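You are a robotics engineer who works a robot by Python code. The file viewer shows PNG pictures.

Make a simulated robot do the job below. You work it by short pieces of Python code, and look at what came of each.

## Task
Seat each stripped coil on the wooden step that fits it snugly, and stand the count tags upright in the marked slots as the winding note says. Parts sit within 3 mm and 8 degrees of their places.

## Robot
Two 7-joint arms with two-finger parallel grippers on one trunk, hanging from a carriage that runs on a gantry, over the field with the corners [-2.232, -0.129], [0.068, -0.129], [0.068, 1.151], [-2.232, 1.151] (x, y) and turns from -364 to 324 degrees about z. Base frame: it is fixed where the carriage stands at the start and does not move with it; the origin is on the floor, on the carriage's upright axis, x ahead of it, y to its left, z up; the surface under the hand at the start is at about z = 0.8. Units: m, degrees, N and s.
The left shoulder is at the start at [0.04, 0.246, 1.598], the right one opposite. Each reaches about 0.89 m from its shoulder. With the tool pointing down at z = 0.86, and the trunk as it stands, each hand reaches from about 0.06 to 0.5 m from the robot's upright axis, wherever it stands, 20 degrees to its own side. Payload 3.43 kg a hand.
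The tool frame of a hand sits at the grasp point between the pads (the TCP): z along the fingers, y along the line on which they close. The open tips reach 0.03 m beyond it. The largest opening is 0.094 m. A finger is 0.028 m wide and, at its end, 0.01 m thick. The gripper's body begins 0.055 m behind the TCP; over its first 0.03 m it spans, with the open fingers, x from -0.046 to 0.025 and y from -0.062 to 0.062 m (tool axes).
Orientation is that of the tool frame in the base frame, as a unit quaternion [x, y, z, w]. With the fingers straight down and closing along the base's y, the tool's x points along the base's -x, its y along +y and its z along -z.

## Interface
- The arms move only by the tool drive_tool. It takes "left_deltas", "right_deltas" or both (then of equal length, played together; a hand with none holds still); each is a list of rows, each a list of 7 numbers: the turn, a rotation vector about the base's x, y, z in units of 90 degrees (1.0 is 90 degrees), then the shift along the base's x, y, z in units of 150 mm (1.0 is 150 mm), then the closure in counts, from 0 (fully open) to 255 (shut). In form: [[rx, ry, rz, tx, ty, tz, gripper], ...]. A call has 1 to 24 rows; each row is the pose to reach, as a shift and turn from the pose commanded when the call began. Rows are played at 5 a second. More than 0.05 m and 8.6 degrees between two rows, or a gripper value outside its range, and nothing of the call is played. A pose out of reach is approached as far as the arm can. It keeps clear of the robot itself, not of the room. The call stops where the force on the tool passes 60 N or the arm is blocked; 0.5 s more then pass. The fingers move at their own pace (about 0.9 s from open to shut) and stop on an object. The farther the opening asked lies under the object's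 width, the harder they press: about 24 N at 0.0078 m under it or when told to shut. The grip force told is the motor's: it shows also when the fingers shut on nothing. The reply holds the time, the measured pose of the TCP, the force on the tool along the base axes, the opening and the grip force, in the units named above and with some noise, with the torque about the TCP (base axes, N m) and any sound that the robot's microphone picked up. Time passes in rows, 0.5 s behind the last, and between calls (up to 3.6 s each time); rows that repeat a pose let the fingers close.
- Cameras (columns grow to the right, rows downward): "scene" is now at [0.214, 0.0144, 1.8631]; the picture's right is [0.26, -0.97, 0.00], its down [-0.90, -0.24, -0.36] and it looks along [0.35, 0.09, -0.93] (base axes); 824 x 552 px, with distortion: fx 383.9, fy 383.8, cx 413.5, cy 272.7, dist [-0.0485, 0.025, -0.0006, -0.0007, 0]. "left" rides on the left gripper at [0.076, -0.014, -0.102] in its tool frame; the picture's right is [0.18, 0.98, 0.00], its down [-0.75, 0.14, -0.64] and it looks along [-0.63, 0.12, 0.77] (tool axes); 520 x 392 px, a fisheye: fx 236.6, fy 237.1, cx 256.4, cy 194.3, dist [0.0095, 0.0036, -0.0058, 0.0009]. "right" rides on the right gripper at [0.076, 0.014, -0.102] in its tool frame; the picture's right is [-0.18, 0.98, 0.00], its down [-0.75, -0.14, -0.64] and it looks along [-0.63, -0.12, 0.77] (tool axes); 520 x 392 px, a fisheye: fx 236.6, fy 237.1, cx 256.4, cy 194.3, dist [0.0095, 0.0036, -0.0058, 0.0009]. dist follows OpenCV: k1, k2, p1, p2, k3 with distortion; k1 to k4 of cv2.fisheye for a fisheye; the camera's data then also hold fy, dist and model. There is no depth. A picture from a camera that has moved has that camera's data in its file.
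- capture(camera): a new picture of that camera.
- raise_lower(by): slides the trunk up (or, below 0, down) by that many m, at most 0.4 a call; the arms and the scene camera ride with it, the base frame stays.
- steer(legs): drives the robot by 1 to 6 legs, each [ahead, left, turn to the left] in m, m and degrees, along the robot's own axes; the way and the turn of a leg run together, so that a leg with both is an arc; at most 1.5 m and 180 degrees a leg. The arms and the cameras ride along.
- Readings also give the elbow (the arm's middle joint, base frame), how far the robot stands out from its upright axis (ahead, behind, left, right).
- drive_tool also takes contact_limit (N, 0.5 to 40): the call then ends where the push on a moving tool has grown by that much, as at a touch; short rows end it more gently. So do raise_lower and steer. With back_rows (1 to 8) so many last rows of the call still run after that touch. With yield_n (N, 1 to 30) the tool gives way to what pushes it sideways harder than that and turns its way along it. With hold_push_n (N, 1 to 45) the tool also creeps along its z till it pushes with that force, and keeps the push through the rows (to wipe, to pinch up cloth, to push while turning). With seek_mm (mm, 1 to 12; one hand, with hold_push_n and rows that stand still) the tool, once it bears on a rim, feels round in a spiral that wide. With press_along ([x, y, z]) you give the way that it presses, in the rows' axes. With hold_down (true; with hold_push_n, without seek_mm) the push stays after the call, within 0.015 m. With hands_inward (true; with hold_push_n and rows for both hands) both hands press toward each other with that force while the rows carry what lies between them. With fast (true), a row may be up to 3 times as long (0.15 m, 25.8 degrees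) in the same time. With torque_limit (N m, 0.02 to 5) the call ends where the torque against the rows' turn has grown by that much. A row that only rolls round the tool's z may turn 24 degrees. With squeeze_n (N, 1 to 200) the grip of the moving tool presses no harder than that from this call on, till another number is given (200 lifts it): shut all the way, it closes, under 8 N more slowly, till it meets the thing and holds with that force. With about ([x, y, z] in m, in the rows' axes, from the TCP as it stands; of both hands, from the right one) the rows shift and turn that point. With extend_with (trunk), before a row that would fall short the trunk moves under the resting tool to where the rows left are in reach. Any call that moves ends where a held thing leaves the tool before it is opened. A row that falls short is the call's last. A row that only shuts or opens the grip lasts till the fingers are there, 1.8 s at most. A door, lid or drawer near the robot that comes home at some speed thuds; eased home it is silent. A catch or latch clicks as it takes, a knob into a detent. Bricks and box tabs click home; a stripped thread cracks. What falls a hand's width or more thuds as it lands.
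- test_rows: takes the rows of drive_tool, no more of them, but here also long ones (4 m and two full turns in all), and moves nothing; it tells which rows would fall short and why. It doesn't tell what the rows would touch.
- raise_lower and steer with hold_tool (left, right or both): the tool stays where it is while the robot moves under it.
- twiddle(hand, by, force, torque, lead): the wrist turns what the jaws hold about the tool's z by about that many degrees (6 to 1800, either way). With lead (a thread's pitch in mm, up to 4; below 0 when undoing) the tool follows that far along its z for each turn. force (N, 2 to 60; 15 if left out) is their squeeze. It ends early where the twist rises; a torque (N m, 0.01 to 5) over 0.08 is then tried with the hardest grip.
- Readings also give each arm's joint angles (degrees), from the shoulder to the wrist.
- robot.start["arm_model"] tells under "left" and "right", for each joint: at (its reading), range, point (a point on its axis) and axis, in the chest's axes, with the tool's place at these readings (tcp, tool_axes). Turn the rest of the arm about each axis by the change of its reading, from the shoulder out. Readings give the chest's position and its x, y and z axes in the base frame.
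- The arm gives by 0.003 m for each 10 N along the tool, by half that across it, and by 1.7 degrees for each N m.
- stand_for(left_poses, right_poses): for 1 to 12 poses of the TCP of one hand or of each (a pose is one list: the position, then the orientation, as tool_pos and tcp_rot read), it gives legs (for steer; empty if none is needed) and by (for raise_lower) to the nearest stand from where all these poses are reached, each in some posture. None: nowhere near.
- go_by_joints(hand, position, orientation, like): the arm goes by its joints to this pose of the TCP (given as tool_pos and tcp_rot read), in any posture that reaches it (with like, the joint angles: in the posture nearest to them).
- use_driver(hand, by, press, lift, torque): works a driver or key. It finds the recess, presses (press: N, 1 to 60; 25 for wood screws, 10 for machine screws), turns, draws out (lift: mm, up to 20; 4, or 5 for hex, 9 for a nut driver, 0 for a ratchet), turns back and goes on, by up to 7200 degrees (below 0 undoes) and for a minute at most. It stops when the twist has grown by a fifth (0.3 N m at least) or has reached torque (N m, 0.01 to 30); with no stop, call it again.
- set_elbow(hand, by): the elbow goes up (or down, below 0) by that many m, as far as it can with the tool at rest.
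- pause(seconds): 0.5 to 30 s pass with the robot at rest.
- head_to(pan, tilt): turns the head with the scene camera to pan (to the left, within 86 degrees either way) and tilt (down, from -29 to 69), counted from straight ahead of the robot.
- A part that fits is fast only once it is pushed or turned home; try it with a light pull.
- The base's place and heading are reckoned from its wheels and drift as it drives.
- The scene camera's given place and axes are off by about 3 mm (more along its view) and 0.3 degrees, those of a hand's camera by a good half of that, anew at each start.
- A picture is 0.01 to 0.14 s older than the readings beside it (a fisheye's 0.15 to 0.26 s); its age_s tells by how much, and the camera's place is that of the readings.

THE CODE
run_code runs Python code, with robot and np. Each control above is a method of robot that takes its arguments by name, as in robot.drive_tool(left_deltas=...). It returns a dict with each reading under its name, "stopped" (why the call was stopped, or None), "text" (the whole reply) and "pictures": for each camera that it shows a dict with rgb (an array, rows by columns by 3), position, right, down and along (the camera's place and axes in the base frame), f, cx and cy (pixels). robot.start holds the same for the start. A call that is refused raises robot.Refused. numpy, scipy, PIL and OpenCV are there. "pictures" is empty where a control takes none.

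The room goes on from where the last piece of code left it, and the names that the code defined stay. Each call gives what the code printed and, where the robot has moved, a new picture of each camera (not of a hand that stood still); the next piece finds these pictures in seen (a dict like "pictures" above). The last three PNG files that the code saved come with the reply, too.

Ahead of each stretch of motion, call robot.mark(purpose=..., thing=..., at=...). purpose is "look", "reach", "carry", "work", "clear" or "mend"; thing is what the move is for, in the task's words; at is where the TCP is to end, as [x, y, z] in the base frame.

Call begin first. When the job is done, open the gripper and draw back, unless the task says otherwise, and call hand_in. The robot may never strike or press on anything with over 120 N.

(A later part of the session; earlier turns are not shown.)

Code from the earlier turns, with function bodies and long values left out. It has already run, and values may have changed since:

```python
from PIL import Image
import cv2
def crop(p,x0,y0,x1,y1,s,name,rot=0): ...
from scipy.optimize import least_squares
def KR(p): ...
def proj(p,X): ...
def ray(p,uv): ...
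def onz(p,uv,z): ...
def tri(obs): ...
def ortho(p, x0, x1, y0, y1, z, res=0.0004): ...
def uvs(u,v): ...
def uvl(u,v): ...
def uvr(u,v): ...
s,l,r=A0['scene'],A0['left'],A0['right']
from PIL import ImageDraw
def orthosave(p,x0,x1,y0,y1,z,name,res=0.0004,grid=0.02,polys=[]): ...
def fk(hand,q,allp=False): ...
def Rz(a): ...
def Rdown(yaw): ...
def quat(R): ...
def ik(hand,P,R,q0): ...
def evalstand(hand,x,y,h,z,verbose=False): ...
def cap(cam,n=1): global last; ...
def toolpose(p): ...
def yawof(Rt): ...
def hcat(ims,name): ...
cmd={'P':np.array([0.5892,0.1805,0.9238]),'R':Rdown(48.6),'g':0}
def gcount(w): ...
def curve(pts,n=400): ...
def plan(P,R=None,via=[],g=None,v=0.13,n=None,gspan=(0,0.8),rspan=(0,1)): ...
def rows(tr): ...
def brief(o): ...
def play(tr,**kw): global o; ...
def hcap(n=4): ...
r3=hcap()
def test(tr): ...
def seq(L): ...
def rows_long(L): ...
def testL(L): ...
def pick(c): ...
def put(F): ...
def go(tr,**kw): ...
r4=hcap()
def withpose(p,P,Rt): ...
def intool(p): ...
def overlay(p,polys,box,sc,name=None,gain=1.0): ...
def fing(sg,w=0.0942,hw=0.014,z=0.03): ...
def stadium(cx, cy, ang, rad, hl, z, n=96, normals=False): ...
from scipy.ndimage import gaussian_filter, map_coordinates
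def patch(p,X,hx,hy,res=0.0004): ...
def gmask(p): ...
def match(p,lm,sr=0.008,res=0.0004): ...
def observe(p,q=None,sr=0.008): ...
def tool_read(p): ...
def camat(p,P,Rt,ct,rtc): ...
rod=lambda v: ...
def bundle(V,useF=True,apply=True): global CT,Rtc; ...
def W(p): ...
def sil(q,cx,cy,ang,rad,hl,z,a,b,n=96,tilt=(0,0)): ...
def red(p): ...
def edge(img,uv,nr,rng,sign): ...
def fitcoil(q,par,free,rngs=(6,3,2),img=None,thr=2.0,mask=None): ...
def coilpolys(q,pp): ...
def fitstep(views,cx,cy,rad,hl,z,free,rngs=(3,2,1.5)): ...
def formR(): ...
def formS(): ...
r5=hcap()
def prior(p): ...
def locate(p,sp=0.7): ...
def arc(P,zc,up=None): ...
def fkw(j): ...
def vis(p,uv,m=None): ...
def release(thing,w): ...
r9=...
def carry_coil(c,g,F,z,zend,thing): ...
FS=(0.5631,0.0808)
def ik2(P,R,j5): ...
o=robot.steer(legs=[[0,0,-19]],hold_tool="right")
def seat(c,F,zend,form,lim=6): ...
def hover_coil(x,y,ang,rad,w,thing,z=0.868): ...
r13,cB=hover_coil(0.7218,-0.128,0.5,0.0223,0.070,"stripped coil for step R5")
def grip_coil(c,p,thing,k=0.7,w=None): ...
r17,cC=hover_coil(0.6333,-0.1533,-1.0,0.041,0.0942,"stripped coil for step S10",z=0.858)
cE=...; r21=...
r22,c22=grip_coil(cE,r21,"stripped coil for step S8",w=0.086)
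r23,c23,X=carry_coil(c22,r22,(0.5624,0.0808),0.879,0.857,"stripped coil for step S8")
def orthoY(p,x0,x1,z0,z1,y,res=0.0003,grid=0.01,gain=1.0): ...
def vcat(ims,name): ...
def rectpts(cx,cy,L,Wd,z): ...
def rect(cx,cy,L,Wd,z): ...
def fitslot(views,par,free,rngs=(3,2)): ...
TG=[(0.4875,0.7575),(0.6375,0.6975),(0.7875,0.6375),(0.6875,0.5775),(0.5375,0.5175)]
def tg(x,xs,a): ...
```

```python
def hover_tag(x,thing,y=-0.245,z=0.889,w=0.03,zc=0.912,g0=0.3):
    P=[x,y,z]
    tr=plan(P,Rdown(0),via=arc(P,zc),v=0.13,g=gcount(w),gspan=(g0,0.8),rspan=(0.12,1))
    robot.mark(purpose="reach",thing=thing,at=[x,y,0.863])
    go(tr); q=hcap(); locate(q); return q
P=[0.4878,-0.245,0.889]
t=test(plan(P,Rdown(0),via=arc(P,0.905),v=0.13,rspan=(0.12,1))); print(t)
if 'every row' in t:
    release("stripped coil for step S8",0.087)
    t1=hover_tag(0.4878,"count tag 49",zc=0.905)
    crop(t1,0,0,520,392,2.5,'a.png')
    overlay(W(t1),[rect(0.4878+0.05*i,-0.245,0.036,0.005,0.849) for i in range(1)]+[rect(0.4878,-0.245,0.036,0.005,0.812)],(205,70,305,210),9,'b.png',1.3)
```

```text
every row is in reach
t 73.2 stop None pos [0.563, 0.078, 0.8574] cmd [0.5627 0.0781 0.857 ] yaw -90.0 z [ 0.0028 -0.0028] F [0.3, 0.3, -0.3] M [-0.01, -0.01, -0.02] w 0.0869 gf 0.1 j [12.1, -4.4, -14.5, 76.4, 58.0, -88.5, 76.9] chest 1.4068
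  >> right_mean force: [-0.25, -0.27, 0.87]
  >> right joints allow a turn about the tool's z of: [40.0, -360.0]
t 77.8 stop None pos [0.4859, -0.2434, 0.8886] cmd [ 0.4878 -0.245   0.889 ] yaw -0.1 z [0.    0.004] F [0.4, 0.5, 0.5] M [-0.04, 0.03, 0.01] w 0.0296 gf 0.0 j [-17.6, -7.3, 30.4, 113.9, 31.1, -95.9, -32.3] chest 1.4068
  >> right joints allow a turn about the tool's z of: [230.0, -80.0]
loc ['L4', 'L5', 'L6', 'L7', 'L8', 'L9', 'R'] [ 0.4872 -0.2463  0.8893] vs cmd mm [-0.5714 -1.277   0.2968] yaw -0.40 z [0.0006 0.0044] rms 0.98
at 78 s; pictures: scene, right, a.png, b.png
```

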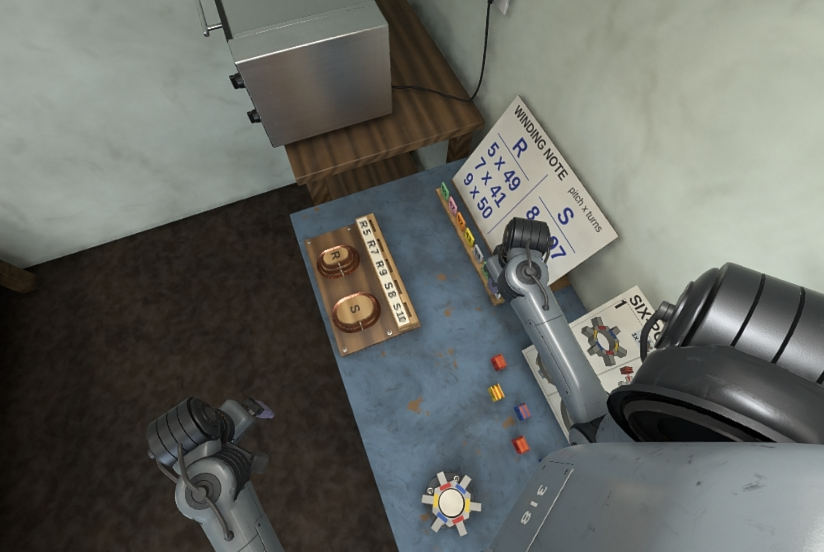

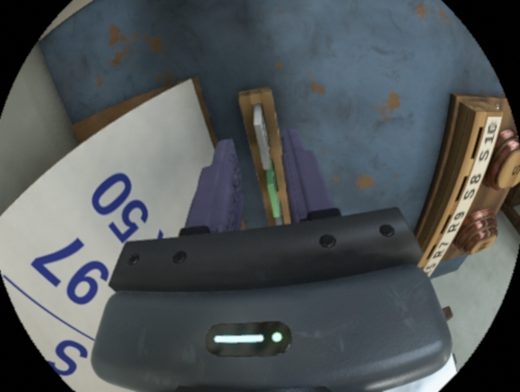

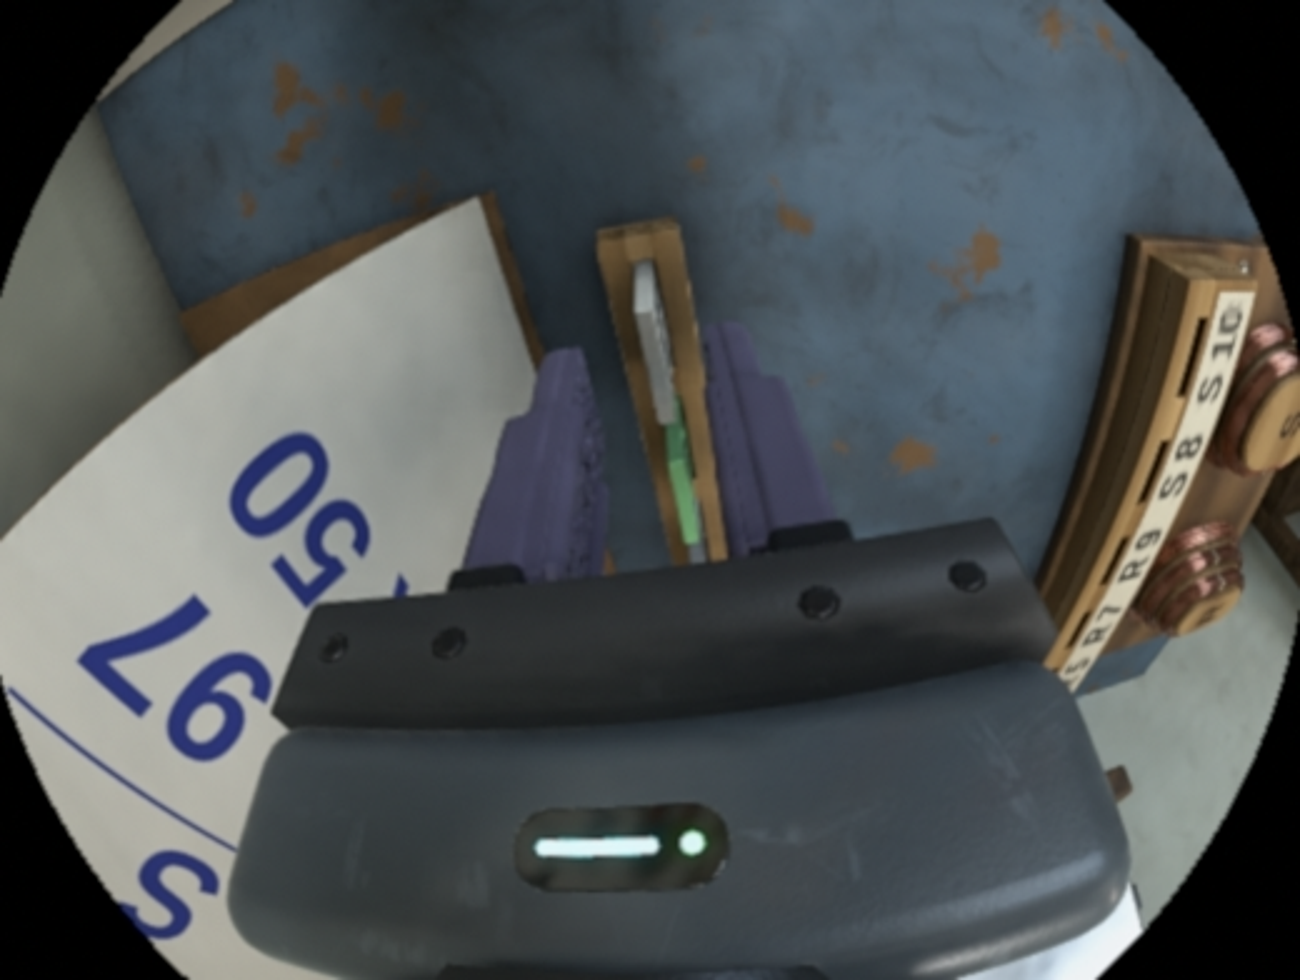

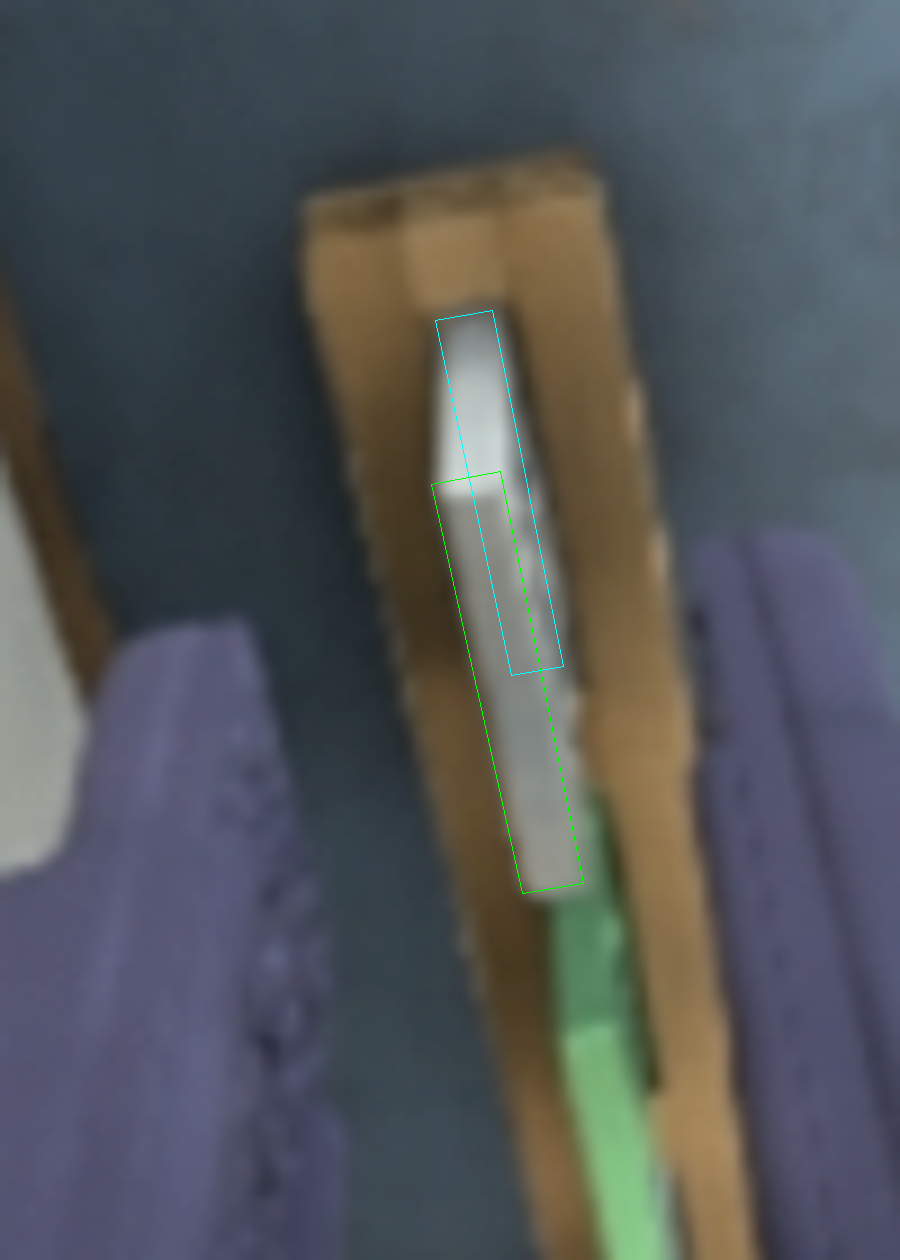

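```python
def fittop(q,par,free,rngs=(3,2)):
    par=dict(par); img=q['rgb'].astype(float)
    for rng in rngs:
        P,N=rectpts(**par); A=proj(q,P); T=proj(q,P+1e-4*np.cross(N,[0,0,1]))-A; nr=np.c_[T[:,1],-T[:,0]]; nr/=np.linalg.norm(nr,axis=1,keepdims=True)
        e,g=edge(img,A,nr,rng,0); ok=(g>4)&(N[:,1]<0.5)
        def f(x):
            pp=dict(par); pp.update({k:par[k]+x[i]*1e-3 for i,k in enumerate(free)})
            return np.r_[(((proj(q,rectpts(**pp)[0])-e)*nr).sum(1))[ok],x*0.01]
        so=least_squares(f,np.zeros(len(free)),loss='soft_l1',f_scale=0.4); par.update({k:par[k]+so.x[i]*1e-3 for i,k in enumerate(free)})
    print({k:round(float(v),4) for k,v in par.items()},'n',ok.sum(),'rms %.2f'%np.sqrt(np.mean(so.fun**2))); return par
g1=fittop(W(t1),dict(cx=0.488,cy=-0.245,L=0.036,Wd=0.005,z=0.8495),['cx','cy','L'])
def grip_tag(g,p,thing,k=0.8):
    e=(p['pose'][0]+p['pose'][1]@[0,0,0.03]-p['cmdP'])[:2]*k
    P=np.array([g['cx']-e[0],g['cy']-e[1],0.862])
    robot.mark(purpose="reach",thing=thing,at=[float(v) for v in P])
    tr=plan(P,via=[P+[0,0,0.02]],n=4,g=gcount(0.018),gspan=(0,0.3)); tr.append((tr[-1][0],tr[-1][1],255))
    go(tr,squeeze_n=14); q=hcap(); locate(q); return q
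t2=grip_tag(g1,t1,"count tag 49")
overlay(W(t2),[rect(**g1),rect(**dict(g1,z=0.812))],(205,70,305,210),9,'b.png',1.3)
```

```text
{'cx': 0.4887, 'cy': -0.2446, 'L': 0.0353, 'Wd': 0.005, 'z': 0.8495} n 20 rms 0.21
t 79.8 stop None pos [0.4885, -0.2439, 0.8611] cmd [ 0.4891 -0.2436  0.862 ] yaw 0.0 z [0.    0.004] F [-1.1, -0.2, 0.8] M [0.0, 0.02, 0.03] w 0.0044 gf 14.7 j [-15.3, -9.6, 32.6, 109.0, 30.4, -91.2, -34.5] chest 1.4068
  >> right joints allow a turn about the tool's z of: [240.0, -80.0]
loc ['L4', 'L5', 'L6', 'L7', 'L8'] [ 0.4885 -0.2443  0.8607] vs cmd mm [-0.6281 -0.6557 -1.332 ] yaw 0.05 z [-0.0011  0.0043] rms 0.50
at 80 s; pictures: scene, right, b.png
```

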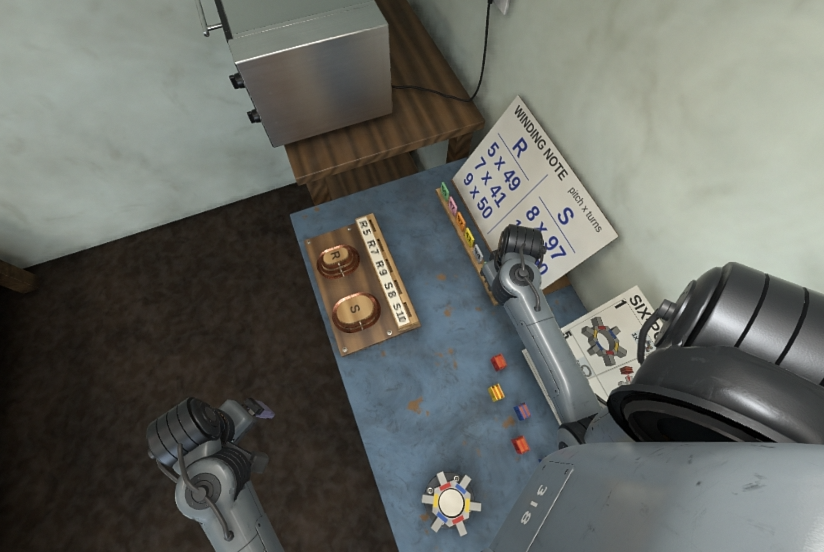

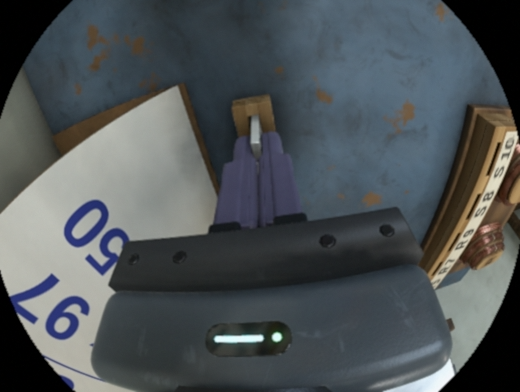

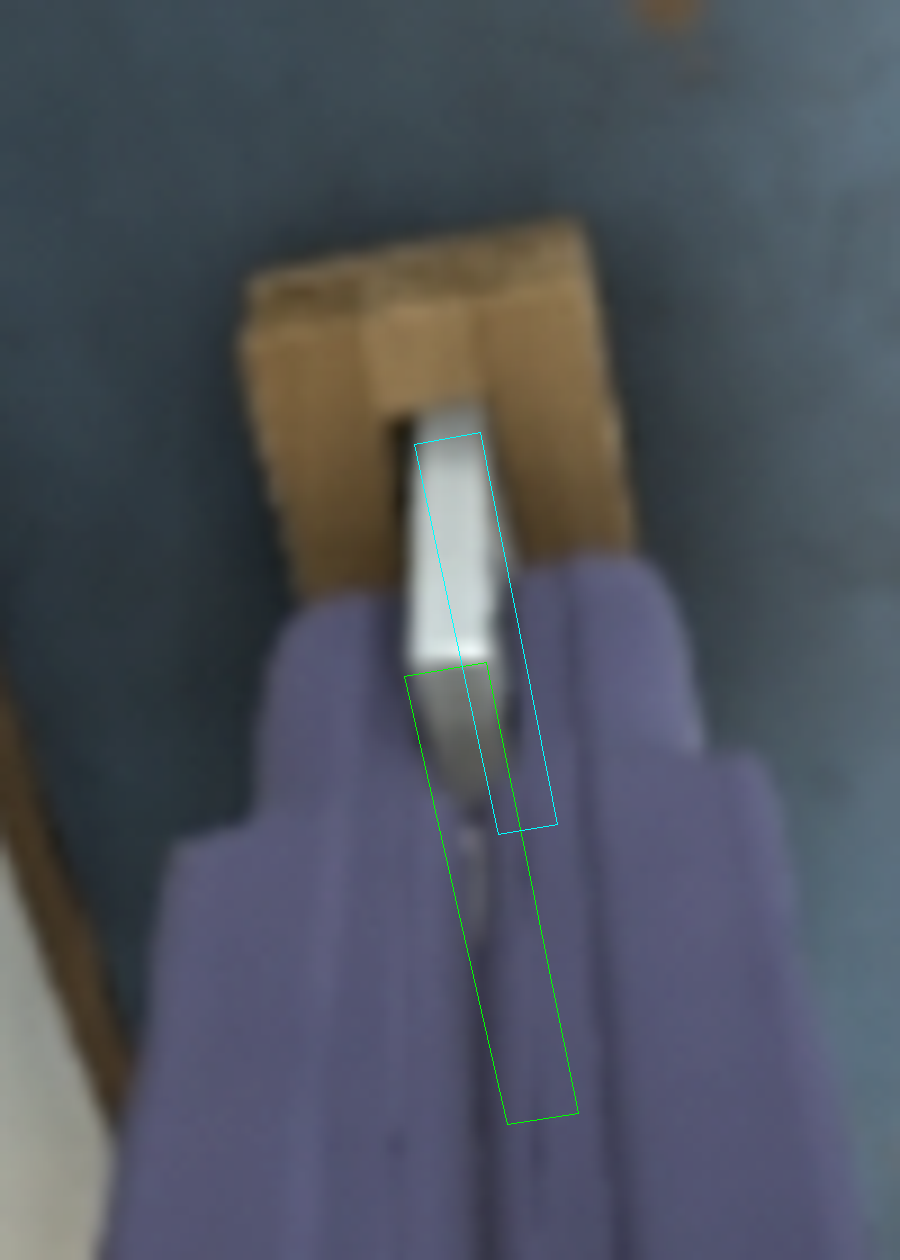

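```python
SLOT={n:dict(cx=0.5184+0.06*i,cy=-0.0304,L=0.0374,Wd=0.0063,z=0.8347) for i,n in enumerate(['S10','S8','R9','R7','R5'])}
def carry_tag(n,thing,dx=0,dy=0,z=0.903):
    a=cmd['P']; P=np.array([SLOT[n]['cx']+dx,SLOT[n]['cy']+dy,z]); zc=0.918
    via=[[a[0],a[1],0.885],[a[0],a[1],0.908],[a[0]+0.08*(P[0]-a[0]),a[1]+0.05,zc],[P[0],P[1]-0.05,zc+0.002],[P[0],P[1],zc],[P[0],P[1],z+0.006]]
    robot.mark(purpose="carry",thing=thing,at=[float(P[0]),float(P[1]),0.885])
    go(plan(P,Rdown(0),via=via,v=0.115)); q=hcap(6); locate(q); return q
def box(cx,cy,L,Wd,z0,z1):
    return [np.array([[cx-L/2,cy-Wd/2,z0],[cx-L/2,cy+Wd/2,z0],[cx-L/2,cy+Wd/2,z1],[cx-L/2,cy-Wd/2,z1],[cx-L/2,cy-Wd/2,z0]])]
t3=carry_tag('R5',"count tag 49")
def tagpoly(p,xn=0.018,y0=0,zt=0.0135,zb=0.0615):
    T=np.array([[xn,y0-0.0025,zt],[xn,y0+0.0025,zt],[xn,y0+0.0025,zb],[xn,y0-0.0025,zb],[xn,y0-0.0025,zt]])
    return T@p['pose'][1].T+p['pose'][0]
overlay(W(t3),[rect(**SLOT['R5']),rect(**SLOT['R7']),tagpoly(t3)],(205,25,305,165),9,'b.png',1.2)
crop(t3,205,25,305,165,9,'a.png')
```

```text
t 84.6 stop None pos [0.7588, -0.0308, 0.9025] cmd [ 0.7584 -0.0304  0.903 ] yaw 0.0 z [0.    0.002] F [0.0, 0.7, -0.4] M [0.03, -0.01, -0.01] w 0.0043 gf 14.9 j [31.0, 6.2, 11.1, 56.6, 11.4, -88.1, 5.6] chest 1.4069
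  >> right joints allow a turn about the tool's z of: [300.0, -330.0]
loc ['L2', 'L3', 'R', 'sc0', 'sc1'] [ 0.7584 -0.031   0.9023] vs cmd mm [ 0.0391 -0.5726 -0.715 ] yaw -0.01 z [-0.0012 -0.0002] rms 0.95
at 85 s; pictures: scene, right, b.png, a.png
```

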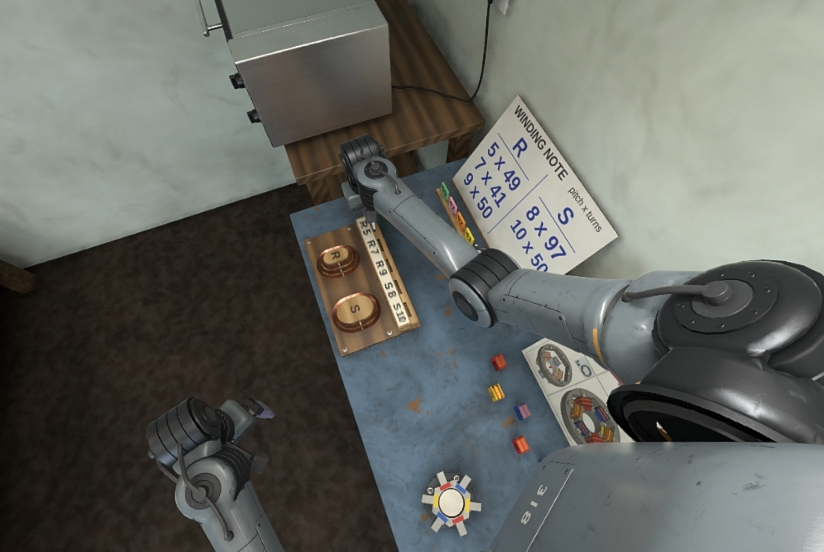

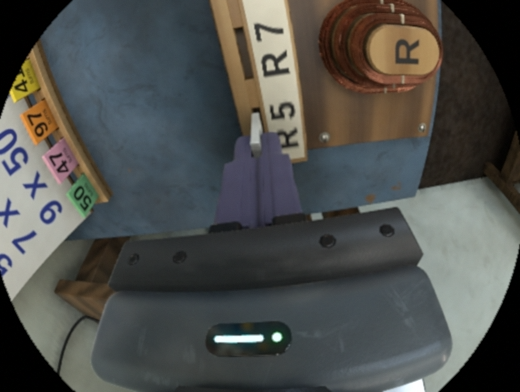

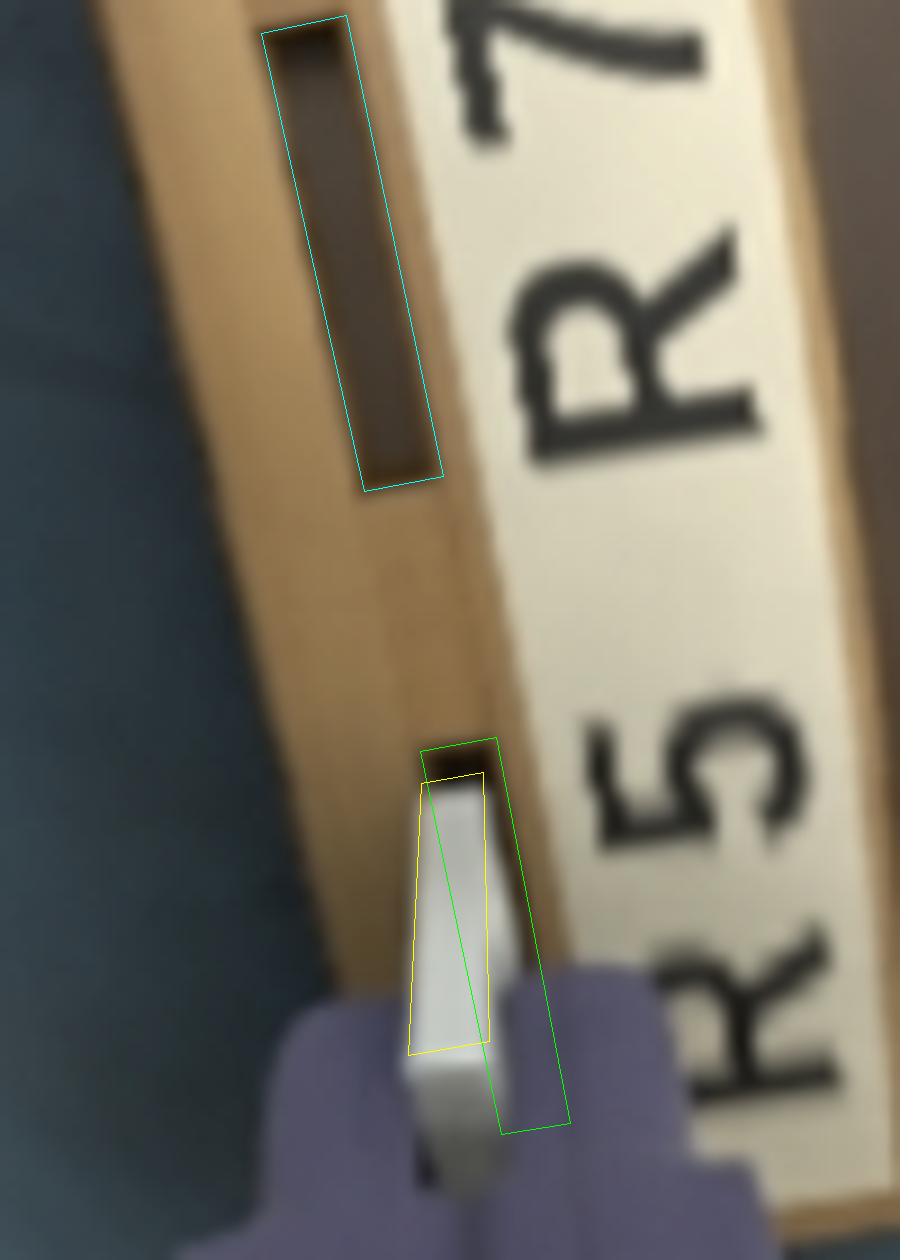

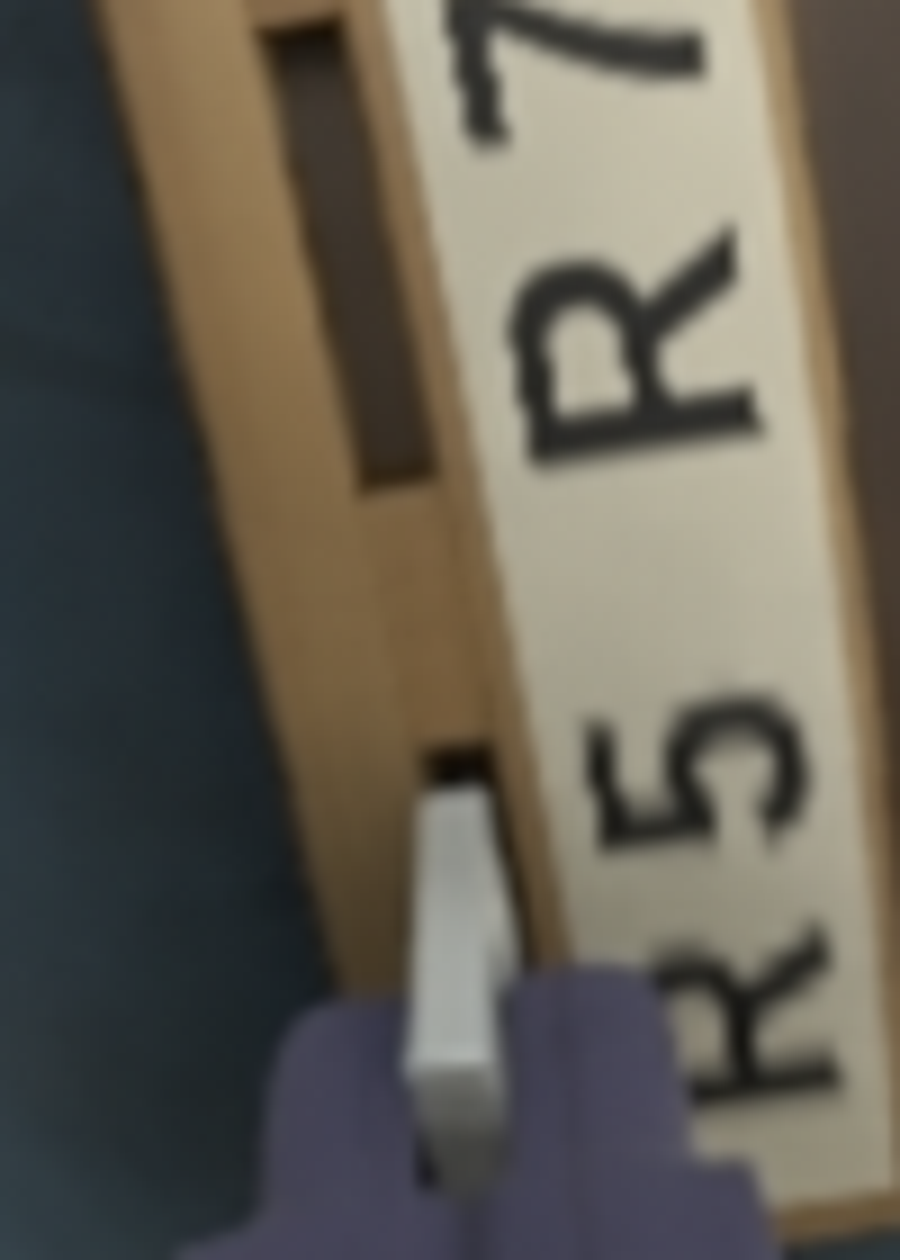

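```python
def line_edge(q,img,P,N,rng,sign):
    # offset (m) of the seen edge along N from the points P
    P=np.array(P,float); N=np.array(N,float); ts=np.arange(-rng,rng+1e-9,0.00005)
    uv=proj(q,P[:,None,:]+ts[None,:,None]*N)
    if img.ndim==2: g=np.gradient(map_coordinates(img,[uv[...,1],uv[...,0]],order=3).mean(0))*sign
    else: g=np.sqrt(sum(np.gradient(map_coordinates(img[...,c],[uv[...,1],uv[...,0]],order=3).mean(0))**2 for c in range(3)))
    i=g.argmax(); m=(g>0.6*g[i])&(abs(ts-ts[i])<0.001); return float((ts[m]*(g[m]-0.6*g[i])).sum()/(g[m]-0.6*g[i]).sum())
def measure_tag(p,n,zb=0.0615):
    img=p['rgb'].astype(float); q=intool(p); ys=np.linspace(-0.001,0.001,5)
    xb=0.0175+line_edge(q,img,[[0.0175,y,zb] for y in ys],[1,0,0],0.0018,0)
    xt=0.0175+line_edge(q,img,[[0.0175,y,zb-0.048] for y in ys],[1,0,0],0.0025,0)
    zs=np.linspace(zb-0.02,zb-0.005,10)
    yl=line_edge(q,img,[[xb,-0.0025,z] for z in zs],[0,1,0],0.0015,0)
    yr=line_edge(q,img,[[x,0.0025,zb] for x in np.linspace(xb-0.002,xb-0.01,8)],[0,1,0],0.0012,0)
    w=W(p); sl=SLOT[n]; x0=sl['cx']-sl['L']/2
    sx=line_edge(w,img[...,0],[[x0,sl['cy']+y,sl['z']] for y in ys],[1,0,0],0.0018,-1)
    # the label's edge gives the rail's y
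    ly=line_edge(w,img[...,2],[[x,-0.0245,sl['z']] for x in np.linspace(x0-0.008,x0+0.012,12)],[0,1,0],0.002,1)
    y0=(yl+yr)/2
    T=p['pose'][0]+p['pose'][1]@[xb-0.018,y0,zb]
    print('xb %.4f xt %.4f yl %.4f yr %.4f | slot dx %.4f label dy %.4f'%(xb,xt,yl,yr,sx,ly),'foot',T)
    return dict(T=T,xb=xb,xt=xt,y0=y0,sx=sx,ly=ly)
m=measure_tag(t3,'R5')
sl=fitslot([W(t3)],SLOT['R7'],['cx','cy','L','Wd'],rngs=(2,1.5))
LY0=m['ly']-(sl['cy']-SLOT['R7']['cy']); print(LY0)
def corr(m,n): return np.array([SLOT[n]['cx']+m['sx']-m['T'][0],SLOT[n]['cy']+m['ly']-LY0-m['T'][1]])
d=corr(m,'R5'); print(d)
def insert(d,n,zend=0.8835,lim=4):
    P=cmd['P']+[d[0],d[1],0]; z0=P[2]; P[2]=zend
    go(plan(P,via=[[P[0],P[1],z0-0.001],[P[0],P[1],z0-0.004]],n=6),contact_limit=lim)
    if o['stopped']: cmd['P'][:2]=P[:2]
    q=hcap(); locate(q)
    overlay(W(q),[rect(**SLOT[n]),tagpoly(q)],(205,55,305,165),9,'b.png',1.2); return q
assert np.abs(d).max()<0.0012
t4=insert(d,'R5')
```

```text
xb 0.0171 xt 0.0168 yl -0.0004 yr -0.0002 | slot dx 0.0000 label dy 0.0001 foot [ 0.7593 -0.0313  0.8408]
{'cx': 0.6984, 'cy': -0.0306, 'L': 0.0378, 'Wd': 0.0067, 'z': 0.8347} n 36 rms 0.16
0.0003198833628094221
[-0.0009  0.0006]
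t 86.2 stop stopped in row 5 (right hand): the force on the tool changed by as much as was asked; the commanded pose now lies on the row's line, as far along as the tool got pos [0.7575, -0.03, 0.8917] cmd [ 0.7575 -0.03    0.8917] yaw 0.0 z [0.    0.002] F [1.5, -0.2, -0.3] M [0.01, -0.04, 0.0] w 0.0043 gf 14.3 j [31.3, 6.0, 11.3, 54.5, 11.2, -86.1, 5.8] chest 1.4069
  >> right joints allow a turn about the tool's z of: [300.0, -330.0]
  >> stopped in row 5 (right hand): the force on the tool changed by as much as was asked; the commanded pose now lies on the row's line, as far along as the tool got
loc ['L2', 'L3', 'R', 'sc0', 'sc1'] [ 0.7578 -0.03    0.8909] vs cmd mm [ 0.283  -0.2894 -0.7823] yaw 0.05 z [0.0017 0.0015] rms 1.10
at 86 s; pictures: scene, right, b.png
```

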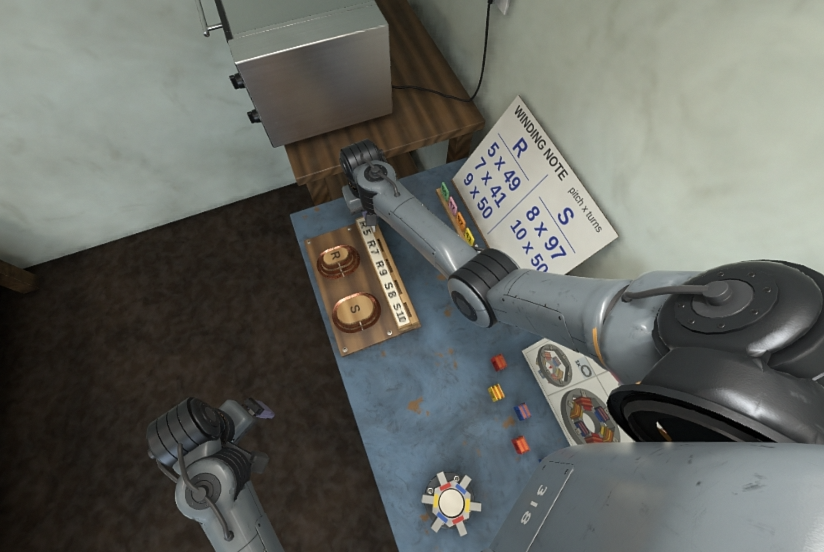

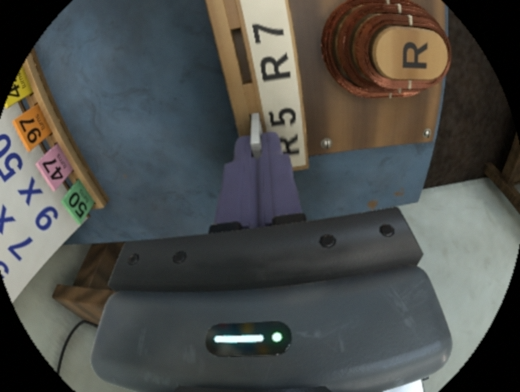

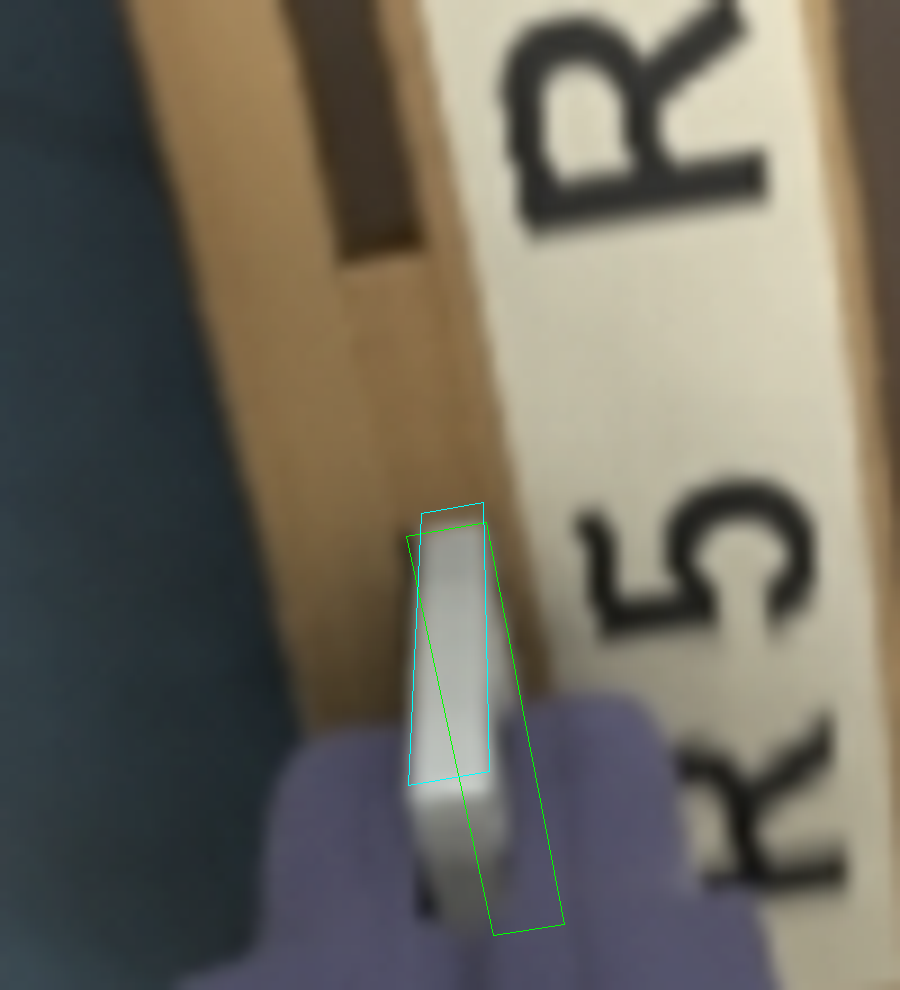

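```python
s25=cap('scene',6)
hcat([Image.fromarray(s25['rgb']).crop((345,185,405,245)).resize((720,720),Image.BICUBIC),Image.fromarray(s25['rgb']).crop((460,250,520,310)).resize((720,720),Image.BICUBIC)],'a.png')
hcat([overlay(p,[],(235,100,275,165),12,gain=1.5) for p in (t2,t3,t4)],'b.png')
m=measure_tag(t4,'R5'); m2=measure_tag(t2,'R5')
vcat([orthoY(W(p),0.60,0.83,0.785,0.865,-0.2425,res=0.0002) for p in [t3,t4]],'c.png')
print(o['text'])
```

```text
xb 0.0167 xt 0.0168 yl -0.0005 yr -0.0006 | slot dx -0.0017 label dy 0.0001 foot [ 0.7592 -0.0305  0.8294]
xb 0.0161 xt 0.0168 yl -0.0007 yr -0.0010 | slot dx 0.0014 label dy 0.0015 foot [ 0.4904 -0.2449  0.7992]
time: 86.2
left_tool_pos: [0.3794, 0.3461, 0.931]
left_tcp_rot: [-0.257, 0.966, 0.0, 0.0]
left_wrist_force: [-0.3, 1.2, 0.7]
left_moment: [0.01, -0.02, 0.01]
left_width: 0.094
left_finger_force: 0.0
left_joint angles: [4.8, -1.1, -16.3, 97.5, 1.4, -102.5, 14.9]
left_elbow: [0.03, 0.2583, 1.0713]
right_tool_pos: [0.7575, -0.03, 0.8917]
right_tcp_rot: [0.0, 1.0, 0.001, 0.0]
right_wrist_force: [1.5, -0.2, -0.3]
right_moment: [0.01, -0.04, 0.0]
right_width: 0.0043
right_finger_force: 14.3
right_joint angles: [31.3, 6.0, 11.3, 54.5, 11.2, -86.1, 5.8]
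right_elbow: [0.4112, -0.1228, 1.1373]
right joints allow a turn about the tool's z of: [300.0, -330.0]
trunk travel left (down, up): [-0.561, 0.22]
robot x, y, heading: [0.0558, 0.0106, 29.8]
stands out: [0.637, 0.094, 0.305, 0.435]
chest position: [0.0592, 0.0106, 1.4069]
chest axes: [[0.8682, 0.4962, 0.0002], [-0.4962, 0.8682, -0.0001], [-0.0002, 0.0, 1.0]]
head pan, tilt: [-51.9, 66.0]
stopped in row 5 (right hand): the force on the tool changed by as much as was asked; the commanded pose now lies on the row's line, as far along as the tool got
at 86 s; pictures: a.png, b.png, c.png
```

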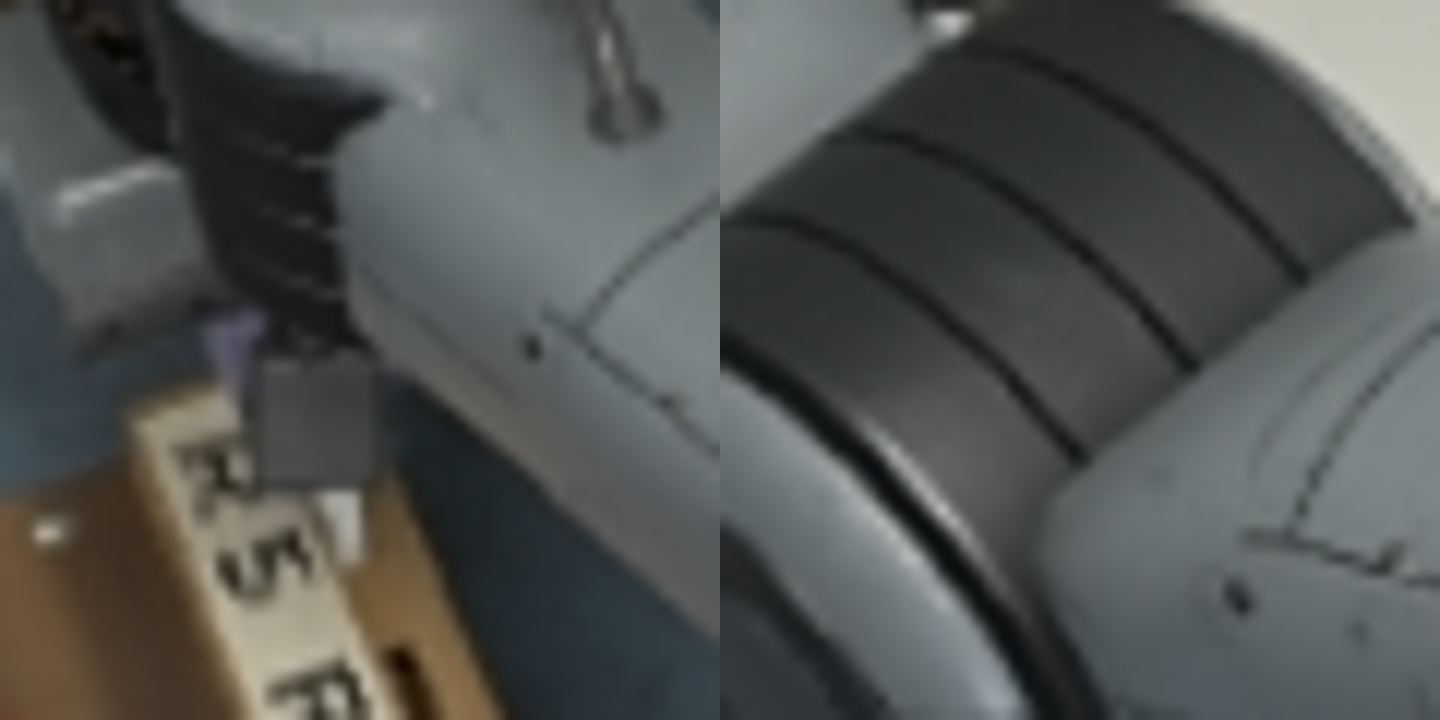

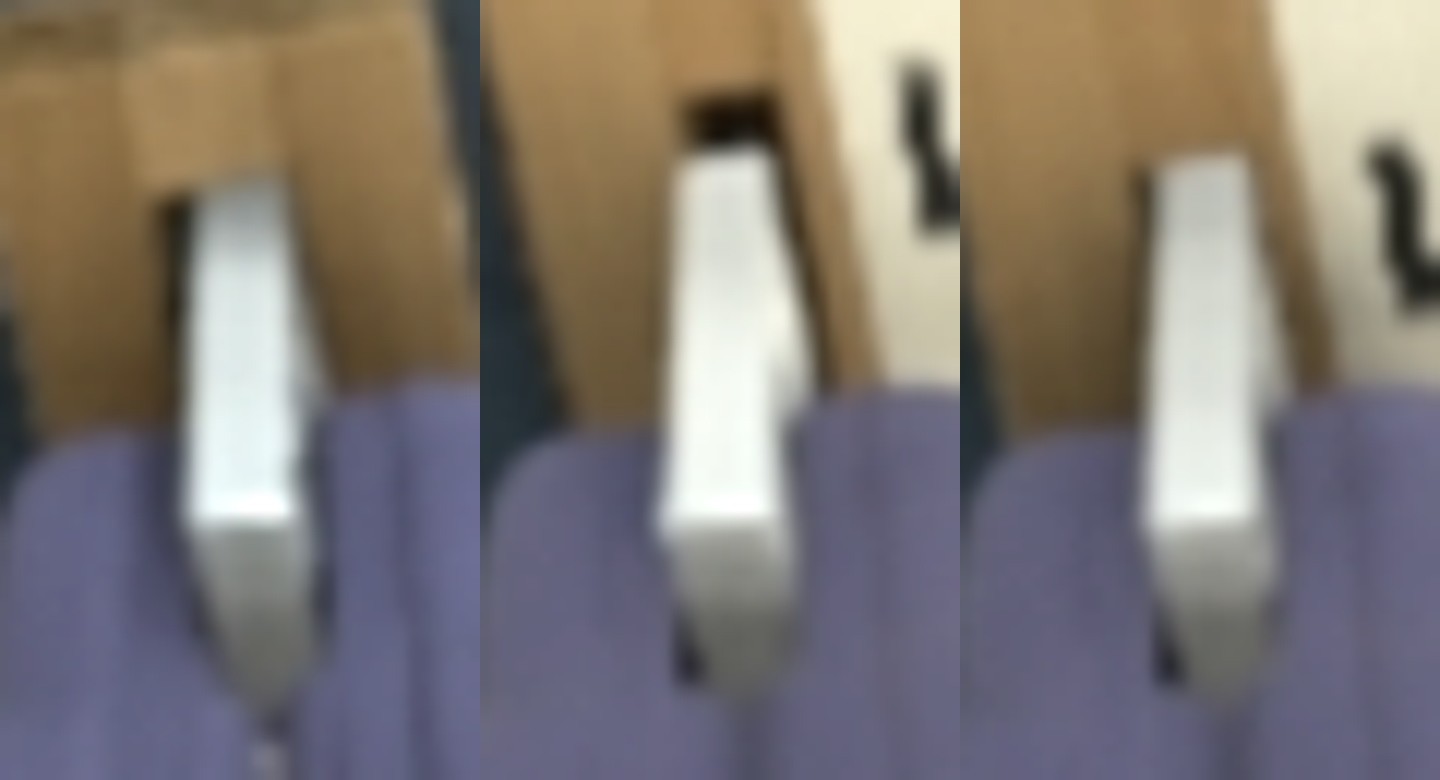

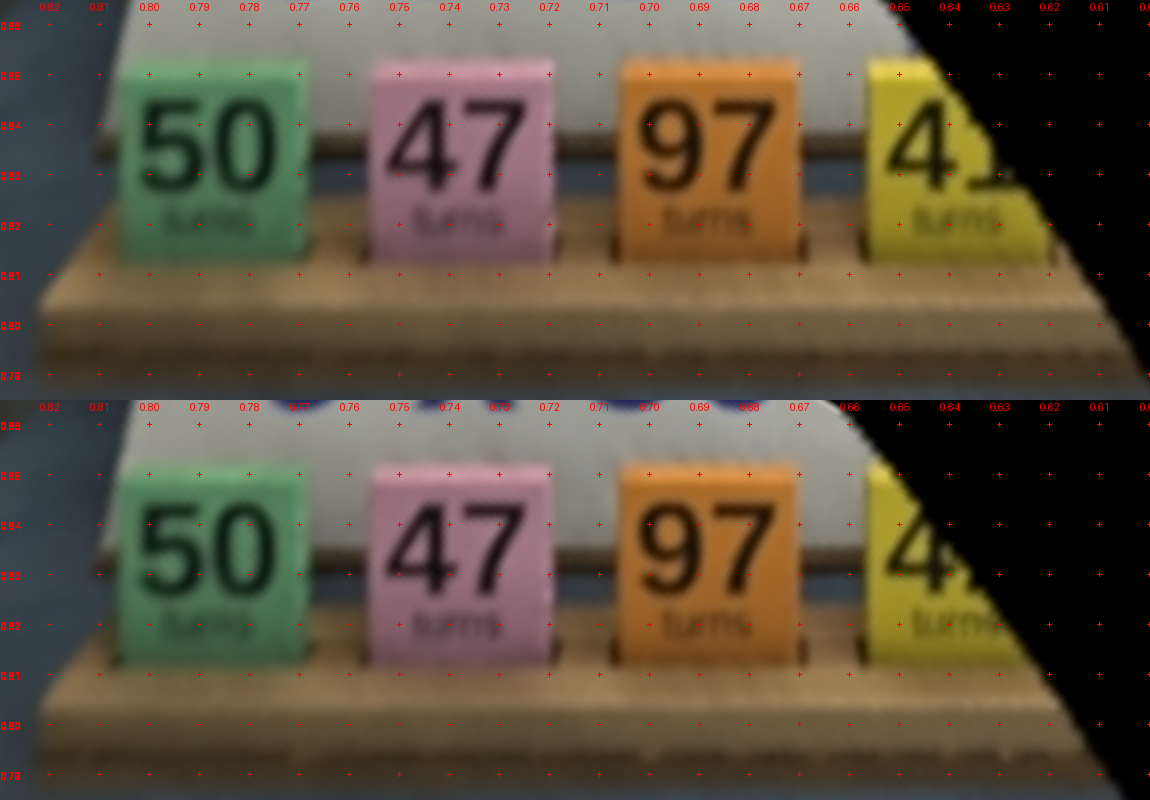

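```python
def tagpoly(p,xn=0.018,y0=0,zt=0.0115,zb=0.0575):
    T=np.array([[xn,y0-0.0025,zt],[xn,y0+0.0025,zt],[xn,y0+0.0025,zb],[xn,y0-0.0025,zb],[xn,y0-0.0025,zt]])
    return T@p['pose'][1].T+p['pose'][0]
P=cmd['P']+[0.0009,-0.0005,0]; z0=P[2]
tr=[(np.array([P[0],P[1],z]),cmd['R'],255) for z in [z0-0.0003,z0-0.0025,z0-0.006,z0-0.0095,z0-0.0115]]
go(tr,contact_limit=5)
if o['stopped']: cmd['P'][:2]=P[:2]
t5=hcap(); locate(t5)
overlay(W(t5),[rect(**SLOT['R5']),tagpoly(t5)],(205,55,305,165),9,'b.png',1.2)
```

```text
t 87.5 stop None pos [0.7582, -0.029, 0.8803] cmd [ 0.7584 -0.0303  0.8802] yaw 0.0 z [-0.002  0.002] F [-0.8, -0.5, 1.5] M [-0.06, 0.06, 0.06] w 0.0043 gf 14.7 j [32.1, 6.1, 11.7, 51.5, 10.9, -84.0, 5.8] chest 1.4069
  >> right joints allow a turn about the tool's z of: [300.0, -330.0]
loc ['L2', 'L3', 'R', 'sc0', 'sc1'] [ 0.7586 -0.0307  0.8816] vs cmd mm [ 0.1557 -0.4119  1.4388] yaw 0.12 z [-0.0008  0.0011] rms 1.10
at 87 s; pictures: scene, right, b.png
```

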